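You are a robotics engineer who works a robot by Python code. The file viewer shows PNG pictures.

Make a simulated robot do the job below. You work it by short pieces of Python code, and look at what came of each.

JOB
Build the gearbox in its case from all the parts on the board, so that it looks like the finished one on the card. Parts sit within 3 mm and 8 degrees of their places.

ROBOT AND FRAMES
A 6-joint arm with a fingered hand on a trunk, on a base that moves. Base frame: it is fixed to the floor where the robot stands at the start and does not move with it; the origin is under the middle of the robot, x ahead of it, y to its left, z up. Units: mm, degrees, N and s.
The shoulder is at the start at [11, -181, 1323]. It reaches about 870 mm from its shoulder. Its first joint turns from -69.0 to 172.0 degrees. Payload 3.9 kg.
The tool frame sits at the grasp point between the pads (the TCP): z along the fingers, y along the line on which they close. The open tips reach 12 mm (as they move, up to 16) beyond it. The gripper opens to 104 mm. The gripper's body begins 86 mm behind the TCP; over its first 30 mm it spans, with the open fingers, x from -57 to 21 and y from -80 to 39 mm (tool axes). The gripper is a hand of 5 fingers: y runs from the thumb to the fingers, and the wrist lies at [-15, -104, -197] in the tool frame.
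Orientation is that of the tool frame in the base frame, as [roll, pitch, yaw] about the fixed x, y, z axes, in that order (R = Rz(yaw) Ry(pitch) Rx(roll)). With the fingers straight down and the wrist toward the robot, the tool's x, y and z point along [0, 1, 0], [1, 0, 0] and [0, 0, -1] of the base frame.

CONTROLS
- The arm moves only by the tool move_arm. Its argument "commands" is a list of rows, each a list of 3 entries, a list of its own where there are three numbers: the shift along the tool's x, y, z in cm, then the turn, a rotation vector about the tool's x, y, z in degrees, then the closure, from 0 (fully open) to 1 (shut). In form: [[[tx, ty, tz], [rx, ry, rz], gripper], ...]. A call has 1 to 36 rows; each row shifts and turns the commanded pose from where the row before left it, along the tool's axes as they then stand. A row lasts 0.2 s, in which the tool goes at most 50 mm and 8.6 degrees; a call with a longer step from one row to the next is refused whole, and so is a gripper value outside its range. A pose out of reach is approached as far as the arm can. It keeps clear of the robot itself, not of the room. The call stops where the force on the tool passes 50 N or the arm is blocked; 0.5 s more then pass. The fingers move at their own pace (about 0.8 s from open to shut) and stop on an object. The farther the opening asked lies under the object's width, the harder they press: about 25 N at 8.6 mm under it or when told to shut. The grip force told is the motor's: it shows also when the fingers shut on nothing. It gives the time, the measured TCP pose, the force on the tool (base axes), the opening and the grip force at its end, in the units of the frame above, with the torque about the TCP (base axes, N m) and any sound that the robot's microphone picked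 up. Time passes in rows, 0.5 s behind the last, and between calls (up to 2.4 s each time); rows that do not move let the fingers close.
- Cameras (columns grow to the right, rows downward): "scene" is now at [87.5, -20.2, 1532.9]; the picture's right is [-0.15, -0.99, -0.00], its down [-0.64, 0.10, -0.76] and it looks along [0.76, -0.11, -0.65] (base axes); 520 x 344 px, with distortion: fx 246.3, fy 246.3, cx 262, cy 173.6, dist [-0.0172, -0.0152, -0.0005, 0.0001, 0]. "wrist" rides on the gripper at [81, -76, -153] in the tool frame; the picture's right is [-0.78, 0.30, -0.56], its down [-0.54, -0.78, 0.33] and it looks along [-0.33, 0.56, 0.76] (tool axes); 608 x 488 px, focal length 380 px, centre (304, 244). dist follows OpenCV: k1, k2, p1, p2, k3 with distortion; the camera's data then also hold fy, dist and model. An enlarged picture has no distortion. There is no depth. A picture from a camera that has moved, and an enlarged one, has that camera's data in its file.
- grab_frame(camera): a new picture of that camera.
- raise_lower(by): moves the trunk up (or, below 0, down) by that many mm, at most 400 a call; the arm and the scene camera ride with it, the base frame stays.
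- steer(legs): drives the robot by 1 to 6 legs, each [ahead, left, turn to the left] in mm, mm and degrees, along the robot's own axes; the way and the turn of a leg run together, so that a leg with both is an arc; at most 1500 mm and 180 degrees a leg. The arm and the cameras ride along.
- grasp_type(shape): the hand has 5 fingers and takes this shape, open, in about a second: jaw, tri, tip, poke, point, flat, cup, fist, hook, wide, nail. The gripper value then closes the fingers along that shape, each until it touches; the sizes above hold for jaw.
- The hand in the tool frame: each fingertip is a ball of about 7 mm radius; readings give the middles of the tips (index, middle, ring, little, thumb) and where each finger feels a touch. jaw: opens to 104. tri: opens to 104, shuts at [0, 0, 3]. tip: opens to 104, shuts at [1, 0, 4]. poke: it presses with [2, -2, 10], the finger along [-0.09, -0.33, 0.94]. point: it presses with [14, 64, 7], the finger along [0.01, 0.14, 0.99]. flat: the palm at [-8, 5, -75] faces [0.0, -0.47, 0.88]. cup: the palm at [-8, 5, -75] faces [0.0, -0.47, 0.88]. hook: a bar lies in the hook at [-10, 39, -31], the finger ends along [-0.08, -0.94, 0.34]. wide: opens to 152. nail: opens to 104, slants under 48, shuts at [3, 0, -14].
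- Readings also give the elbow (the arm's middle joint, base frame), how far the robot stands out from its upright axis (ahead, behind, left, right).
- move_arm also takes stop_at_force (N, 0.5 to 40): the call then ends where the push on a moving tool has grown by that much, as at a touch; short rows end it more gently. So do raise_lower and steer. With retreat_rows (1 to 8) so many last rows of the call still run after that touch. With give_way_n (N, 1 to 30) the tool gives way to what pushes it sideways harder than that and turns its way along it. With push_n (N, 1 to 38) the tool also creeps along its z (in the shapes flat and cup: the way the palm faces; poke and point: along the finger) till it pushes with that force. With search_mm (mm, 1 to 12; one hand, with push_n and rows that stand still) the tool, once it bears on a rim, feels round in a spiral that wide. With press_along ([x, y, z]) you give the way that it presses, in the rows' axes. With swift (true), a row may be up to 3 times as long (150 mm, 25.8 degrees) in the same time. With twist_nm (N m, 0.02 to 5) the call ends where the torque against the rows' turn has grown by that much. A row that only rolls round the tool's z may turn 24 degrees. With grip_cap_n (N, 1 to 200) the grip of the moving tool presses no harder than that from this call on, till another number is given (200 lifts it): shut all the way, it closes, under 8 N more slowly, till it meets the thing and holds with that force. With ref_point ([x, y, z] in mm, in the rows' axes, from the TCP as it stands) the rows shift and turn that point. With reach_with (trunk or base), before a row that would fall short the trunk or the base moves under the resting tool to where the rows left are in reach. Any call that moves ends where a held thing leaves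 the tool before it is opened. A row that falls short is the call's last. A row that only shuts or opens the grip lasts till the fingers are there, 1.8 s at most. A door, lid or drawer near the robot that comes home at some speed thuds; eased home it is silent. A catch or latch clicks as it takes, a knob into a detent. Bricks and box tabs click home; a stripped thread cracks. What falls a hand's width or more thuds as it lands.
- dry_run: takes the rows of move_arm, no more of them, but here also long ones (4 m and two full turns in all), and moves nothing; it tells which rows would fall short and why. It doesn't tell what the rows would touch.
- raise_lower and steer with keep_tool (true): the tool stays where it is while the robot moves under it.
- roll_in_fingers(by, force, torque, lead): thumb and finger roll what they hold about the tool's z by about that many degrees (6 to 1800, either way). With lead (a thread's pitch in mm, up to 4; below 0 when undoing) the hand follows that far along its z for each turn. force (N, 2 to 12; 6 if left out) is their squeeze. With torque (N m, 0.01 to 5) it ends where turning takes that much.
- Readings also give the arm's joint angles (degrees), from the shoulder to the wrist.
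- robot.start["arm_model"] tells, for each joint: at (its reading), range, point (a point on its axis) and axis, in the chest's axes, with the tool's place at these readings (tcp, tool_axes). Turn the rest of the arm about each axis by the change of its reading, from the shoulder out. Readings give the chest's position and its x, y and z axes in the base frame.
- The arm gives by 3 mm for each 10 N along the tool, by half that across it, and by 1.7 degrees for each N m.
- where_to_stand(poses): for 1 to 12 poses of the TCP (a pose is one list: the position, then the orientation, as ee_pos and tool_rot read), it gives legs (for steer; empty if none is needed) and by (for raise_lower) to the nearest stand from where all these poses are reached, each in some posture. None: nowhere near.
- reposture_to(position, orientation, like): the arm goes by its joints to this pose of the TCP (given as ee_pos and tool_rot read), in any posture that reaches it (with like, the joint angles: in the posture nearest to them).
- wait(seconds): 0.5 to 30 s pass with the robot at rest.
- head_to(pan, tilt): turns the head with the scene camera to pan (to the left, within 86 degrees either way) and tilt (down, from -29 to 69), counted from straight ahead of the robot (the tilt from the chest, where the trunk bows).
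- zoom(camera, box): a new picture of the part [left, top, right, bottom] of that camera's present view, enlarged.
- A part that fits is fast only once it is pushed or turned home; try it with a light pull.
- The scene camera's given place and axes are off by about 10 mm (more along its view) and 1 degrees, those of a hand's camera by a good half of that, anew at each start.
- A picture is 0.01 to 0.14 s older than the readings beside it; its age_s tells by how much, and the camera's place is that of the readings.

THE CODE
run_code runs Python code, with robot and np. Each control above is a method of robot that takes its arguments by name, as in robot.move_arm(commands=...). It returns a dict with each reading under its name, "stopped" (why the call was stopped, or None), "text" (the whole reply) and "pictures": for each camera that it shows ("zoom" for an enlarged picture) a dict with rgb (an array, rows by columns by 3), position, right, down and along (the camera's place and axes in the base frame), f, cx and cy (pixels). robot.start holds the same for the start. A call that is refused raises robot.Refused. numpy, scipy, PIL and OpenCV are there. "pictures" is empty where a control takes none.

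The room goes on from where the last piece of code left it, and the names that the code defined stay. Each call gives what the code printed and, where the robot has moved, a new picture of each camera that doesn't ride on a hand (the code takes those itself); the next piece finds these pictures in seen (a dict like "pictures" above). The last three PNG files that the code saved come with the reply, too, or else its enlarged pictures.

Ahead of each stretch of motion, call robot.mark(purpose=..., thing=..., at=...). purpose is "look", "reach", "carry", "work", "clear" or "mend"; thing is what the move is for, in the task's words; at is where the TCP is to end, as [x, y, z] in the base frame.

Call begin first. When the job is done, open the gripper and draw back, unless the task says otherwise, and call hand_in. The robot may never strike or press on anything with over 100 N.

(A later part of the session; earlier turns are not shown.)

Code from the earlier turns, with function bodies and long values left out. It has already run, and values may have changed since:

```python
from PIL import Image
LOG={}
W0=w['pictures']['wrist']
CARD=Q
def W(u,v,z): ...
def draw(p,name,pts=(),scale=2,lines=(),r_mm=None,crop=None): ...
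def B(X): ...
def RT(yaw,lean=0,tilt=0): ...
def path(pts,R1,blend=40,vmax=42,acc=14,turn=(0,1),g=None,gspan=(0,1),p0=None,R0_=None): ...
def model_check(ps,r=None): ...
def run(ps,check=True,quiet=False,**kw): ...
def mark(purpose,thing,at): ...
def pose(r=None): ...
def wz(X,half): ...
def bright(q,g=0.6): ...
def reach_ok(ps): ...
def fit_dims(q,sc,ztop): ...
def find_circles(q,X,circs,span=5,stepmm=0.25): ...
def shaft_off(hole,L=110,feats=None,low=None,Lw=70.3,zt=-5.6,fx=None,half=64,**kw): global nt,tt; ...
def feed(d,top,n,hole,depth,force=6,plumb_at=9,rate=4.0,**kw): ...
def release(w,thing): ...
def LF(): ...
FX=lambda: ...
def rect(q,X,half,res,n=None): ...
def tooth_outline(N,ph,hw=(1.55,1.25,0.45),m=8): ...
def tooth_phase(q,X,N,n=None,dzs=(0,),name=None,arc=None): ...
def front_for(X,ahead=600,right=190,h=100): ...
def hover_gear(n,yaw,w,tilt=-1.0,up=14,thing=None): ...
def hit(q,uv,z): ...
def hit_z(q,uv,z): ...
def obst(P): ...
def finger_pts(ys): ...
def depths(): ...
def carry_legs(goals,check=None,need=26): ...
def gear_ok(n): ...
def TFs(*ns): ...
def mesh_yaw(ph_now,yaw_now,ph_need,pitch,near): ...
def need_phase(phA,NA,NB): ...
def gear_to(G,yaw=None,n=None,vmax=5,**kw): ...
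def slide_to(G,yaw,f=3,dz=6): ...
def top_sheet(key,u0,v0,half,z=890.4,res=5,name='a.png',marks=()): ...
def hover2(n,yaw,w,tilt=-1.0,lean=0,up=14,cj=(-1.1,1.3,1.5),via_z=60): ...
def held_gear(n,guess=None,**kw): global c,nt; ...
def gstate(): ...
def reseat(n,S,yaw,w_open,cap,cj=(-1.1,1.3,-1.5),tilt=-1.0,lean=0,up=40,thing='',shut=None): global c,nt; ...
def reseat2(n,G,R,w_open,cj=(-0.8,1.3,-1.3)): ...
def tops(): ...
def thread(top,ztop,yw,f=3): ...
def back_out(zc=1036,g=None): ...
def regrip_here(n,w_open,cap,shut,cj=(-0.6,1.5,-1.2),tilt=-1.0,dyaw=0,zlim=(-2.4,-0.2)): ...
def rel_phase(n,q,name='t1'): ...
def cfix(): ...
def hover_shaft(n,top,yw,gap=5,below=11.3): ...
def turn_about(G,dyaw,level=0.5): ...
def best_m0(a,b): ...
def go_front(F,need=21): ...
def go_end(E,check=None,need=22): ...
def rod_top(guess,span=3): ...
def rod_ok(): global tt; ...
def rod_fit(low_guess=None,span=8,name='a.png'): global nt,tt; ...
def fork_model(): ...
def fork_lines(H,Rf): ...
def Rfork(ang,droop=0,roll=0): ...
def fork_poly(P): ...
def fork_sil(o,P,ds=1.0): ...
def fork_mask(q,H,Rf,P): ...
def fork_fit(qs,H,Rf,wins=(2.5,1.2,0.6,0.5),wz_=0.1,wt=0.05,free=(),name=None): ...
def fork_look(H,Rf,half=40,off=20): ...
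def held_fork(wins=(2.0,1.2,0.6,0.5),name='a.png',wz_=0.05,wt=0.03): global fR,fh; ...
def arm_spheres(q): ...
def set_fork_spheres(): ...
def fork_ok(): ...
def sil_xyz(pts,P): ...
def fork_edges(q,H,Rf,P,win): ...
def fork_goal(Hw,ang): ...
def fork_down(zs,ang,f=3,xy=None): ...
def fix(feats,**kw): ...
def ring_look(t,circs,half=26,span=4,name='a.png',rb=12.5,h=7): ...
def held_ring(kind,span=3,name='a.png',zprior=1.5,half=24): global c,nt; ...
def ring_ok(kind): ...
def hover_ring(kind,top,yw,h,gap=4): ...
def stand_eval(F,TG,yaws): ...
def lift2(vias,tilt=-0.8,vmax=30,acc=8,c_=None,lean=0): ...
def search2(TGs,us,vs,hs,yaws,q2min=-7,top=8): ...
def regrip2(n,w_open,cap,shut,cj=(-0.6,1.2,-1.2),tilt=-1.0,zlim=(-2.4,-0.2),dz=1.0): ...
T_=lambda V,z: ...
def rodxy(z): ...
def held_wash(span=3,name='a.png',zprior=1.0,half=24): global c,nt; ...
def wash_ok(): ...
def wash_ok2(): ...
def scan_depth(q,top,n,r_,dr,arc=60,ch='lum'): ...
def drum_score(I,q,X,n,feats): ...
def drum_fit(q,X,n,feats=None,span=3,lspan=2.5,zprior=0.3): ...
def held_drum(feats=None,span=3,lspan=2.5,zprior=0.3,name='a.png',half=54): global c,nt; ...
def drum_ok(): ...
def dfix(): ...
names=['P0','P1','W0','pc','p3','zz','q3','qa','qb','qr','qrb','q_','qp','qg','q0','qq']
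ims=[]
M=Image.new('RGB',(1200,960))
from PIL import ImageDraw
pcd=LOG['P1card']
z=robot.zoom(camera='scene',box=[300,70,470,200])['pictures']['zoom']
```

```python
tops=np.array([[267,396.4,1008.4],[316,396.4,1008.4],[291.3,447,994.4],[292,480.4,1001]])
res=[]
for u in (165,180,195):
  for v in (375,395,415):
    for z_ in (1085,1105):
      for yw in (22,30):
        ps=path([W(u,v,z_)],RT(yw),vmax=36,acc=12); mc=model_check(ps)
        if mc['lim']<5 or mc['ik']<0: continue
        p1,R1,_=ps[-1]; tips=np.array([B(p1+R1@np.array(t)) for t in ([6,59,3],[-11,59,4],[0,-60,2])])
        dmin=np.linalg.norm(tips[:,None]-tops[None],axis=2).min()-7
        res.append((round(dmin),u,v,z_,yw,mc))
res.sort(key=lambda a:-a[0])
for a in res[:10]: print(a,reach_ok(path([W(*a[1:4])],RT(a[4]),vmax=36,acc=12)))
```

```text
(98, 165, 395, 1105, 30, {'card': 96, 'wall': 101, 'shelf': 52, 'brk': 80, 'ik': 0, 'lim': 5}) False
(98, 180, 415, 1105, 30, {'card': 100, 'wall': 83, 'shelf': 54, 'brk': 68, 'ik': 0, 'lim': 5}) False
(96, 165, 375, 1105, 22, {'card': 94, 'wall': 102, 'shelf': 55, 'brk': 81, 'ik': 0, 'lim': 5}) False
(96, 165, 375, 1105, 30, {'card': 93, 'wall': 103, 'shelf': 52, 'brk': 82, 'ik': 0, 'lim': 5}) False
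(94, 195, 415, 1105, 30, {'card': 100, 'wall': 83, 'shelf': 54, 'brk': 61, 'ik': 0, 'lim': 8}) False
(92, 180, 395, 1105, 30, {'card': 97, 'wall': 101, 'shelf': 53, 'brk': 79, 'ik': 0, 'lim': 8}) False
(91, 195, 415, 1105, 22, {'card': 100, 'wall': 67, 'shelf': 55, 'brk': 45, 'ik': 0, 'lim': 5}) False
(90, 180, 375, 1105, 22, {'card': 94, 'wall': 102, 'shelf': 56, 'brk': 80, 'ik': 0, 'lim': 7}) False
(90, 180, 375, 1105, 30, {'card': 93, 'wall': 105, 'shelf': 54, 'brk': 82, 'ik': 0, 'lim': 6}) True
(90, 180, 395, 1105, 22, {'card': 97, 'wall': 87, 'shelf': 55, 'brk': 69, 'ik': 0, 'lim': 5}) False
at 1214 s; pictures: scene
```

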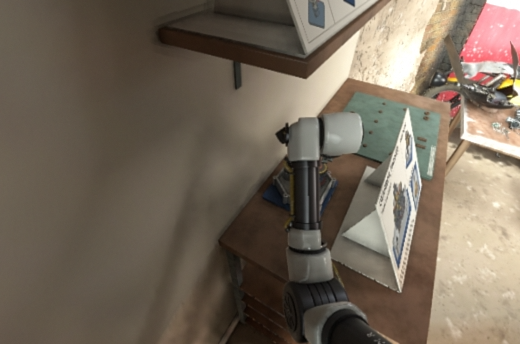

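```python
t=W(180,375,1105); mark('clear','gearbox',t)
r=run(path([t],RT(30),vmax=36,acc=12))
g=robot.grab_frame(camera='wrist')['pictures']['wrist']
Image.fromarray(bright(g,0.65)['rgb']).resize((1216,976),Image.BICUBIC).save('w.png')
q=wz(W(291,432,960),100); draw(bright(q,0.65),'a.png',scale=2)
```

```text
check {'card': 93, 'wall': 105, 'shelf': 54, 'brk': 82, 'ik': 0, 'lim': 6} 4 rows
t 1215.7 TCP [ 177.9  375.7 1104.6] yaw 30.2 z-axis [-0.002 -0.006 -1.   ] F [-0.7  0.  -0.2] w 95.3 gf 0.0 stand [-333.9  230.2   35.7] q [33.0, -14.0, 114.0, -19.0, -109.0, -2.0]
     {"joints allow a turn about the tool's z of": [0.0, -50.0]}
at 1216 s; pictures: scene, w.png, a.png
```

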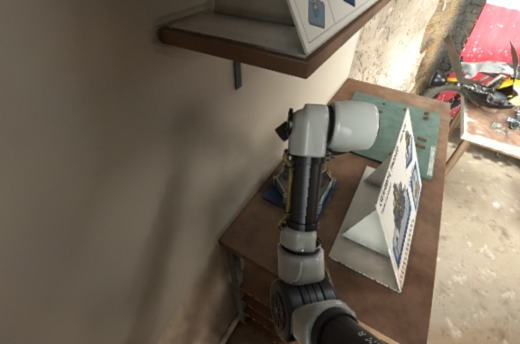

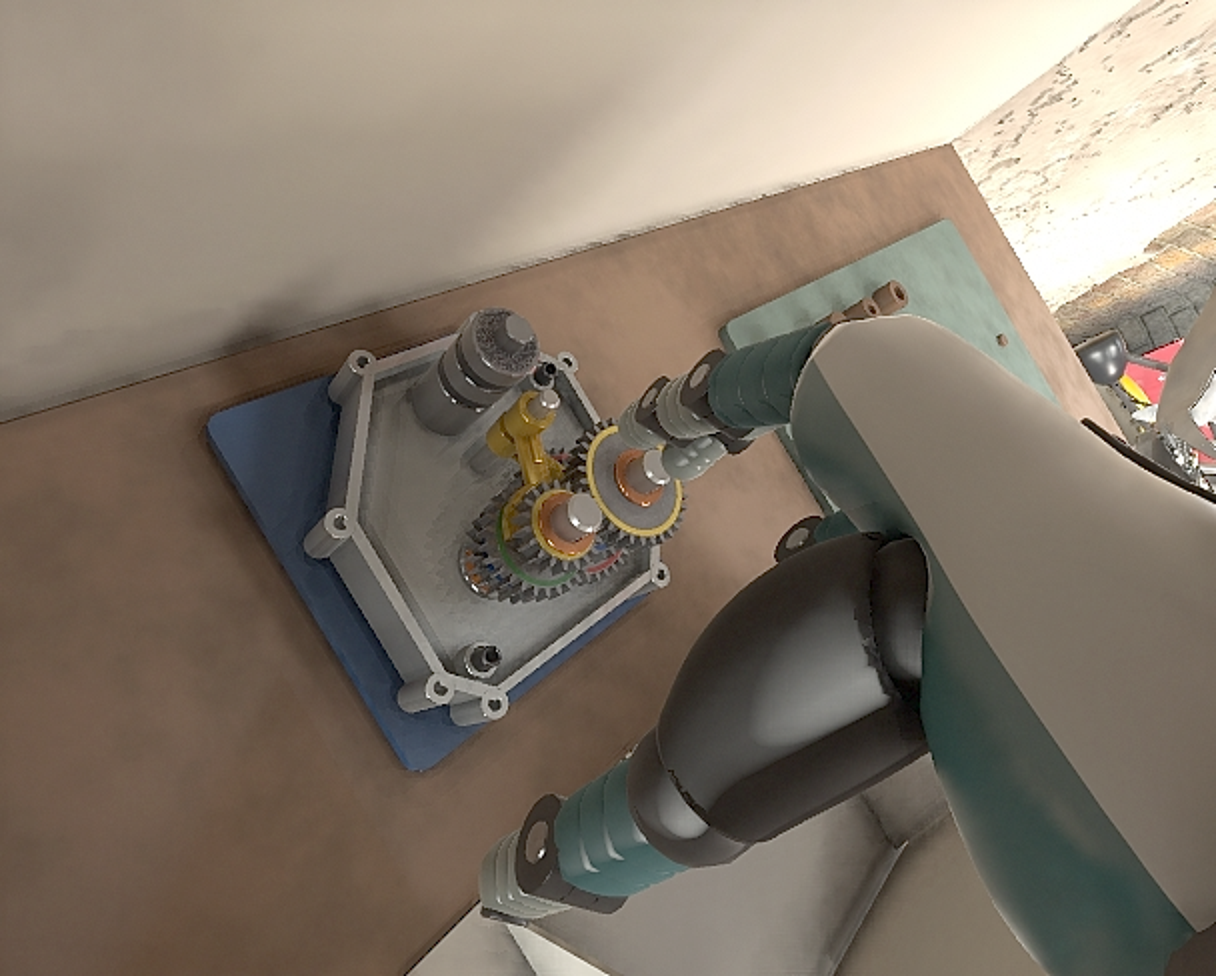

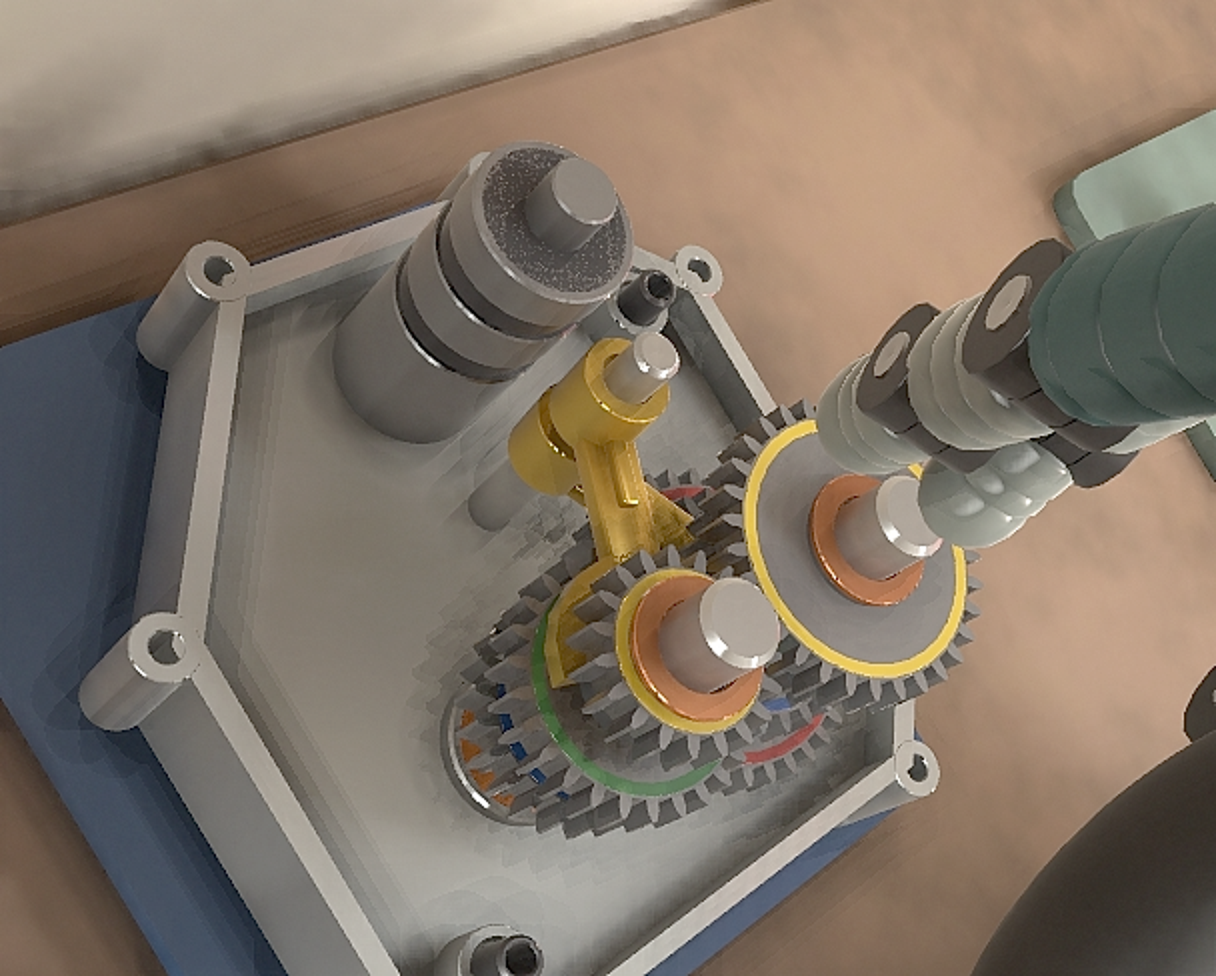

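Request:
hand_in()

```text
Handed in.
```

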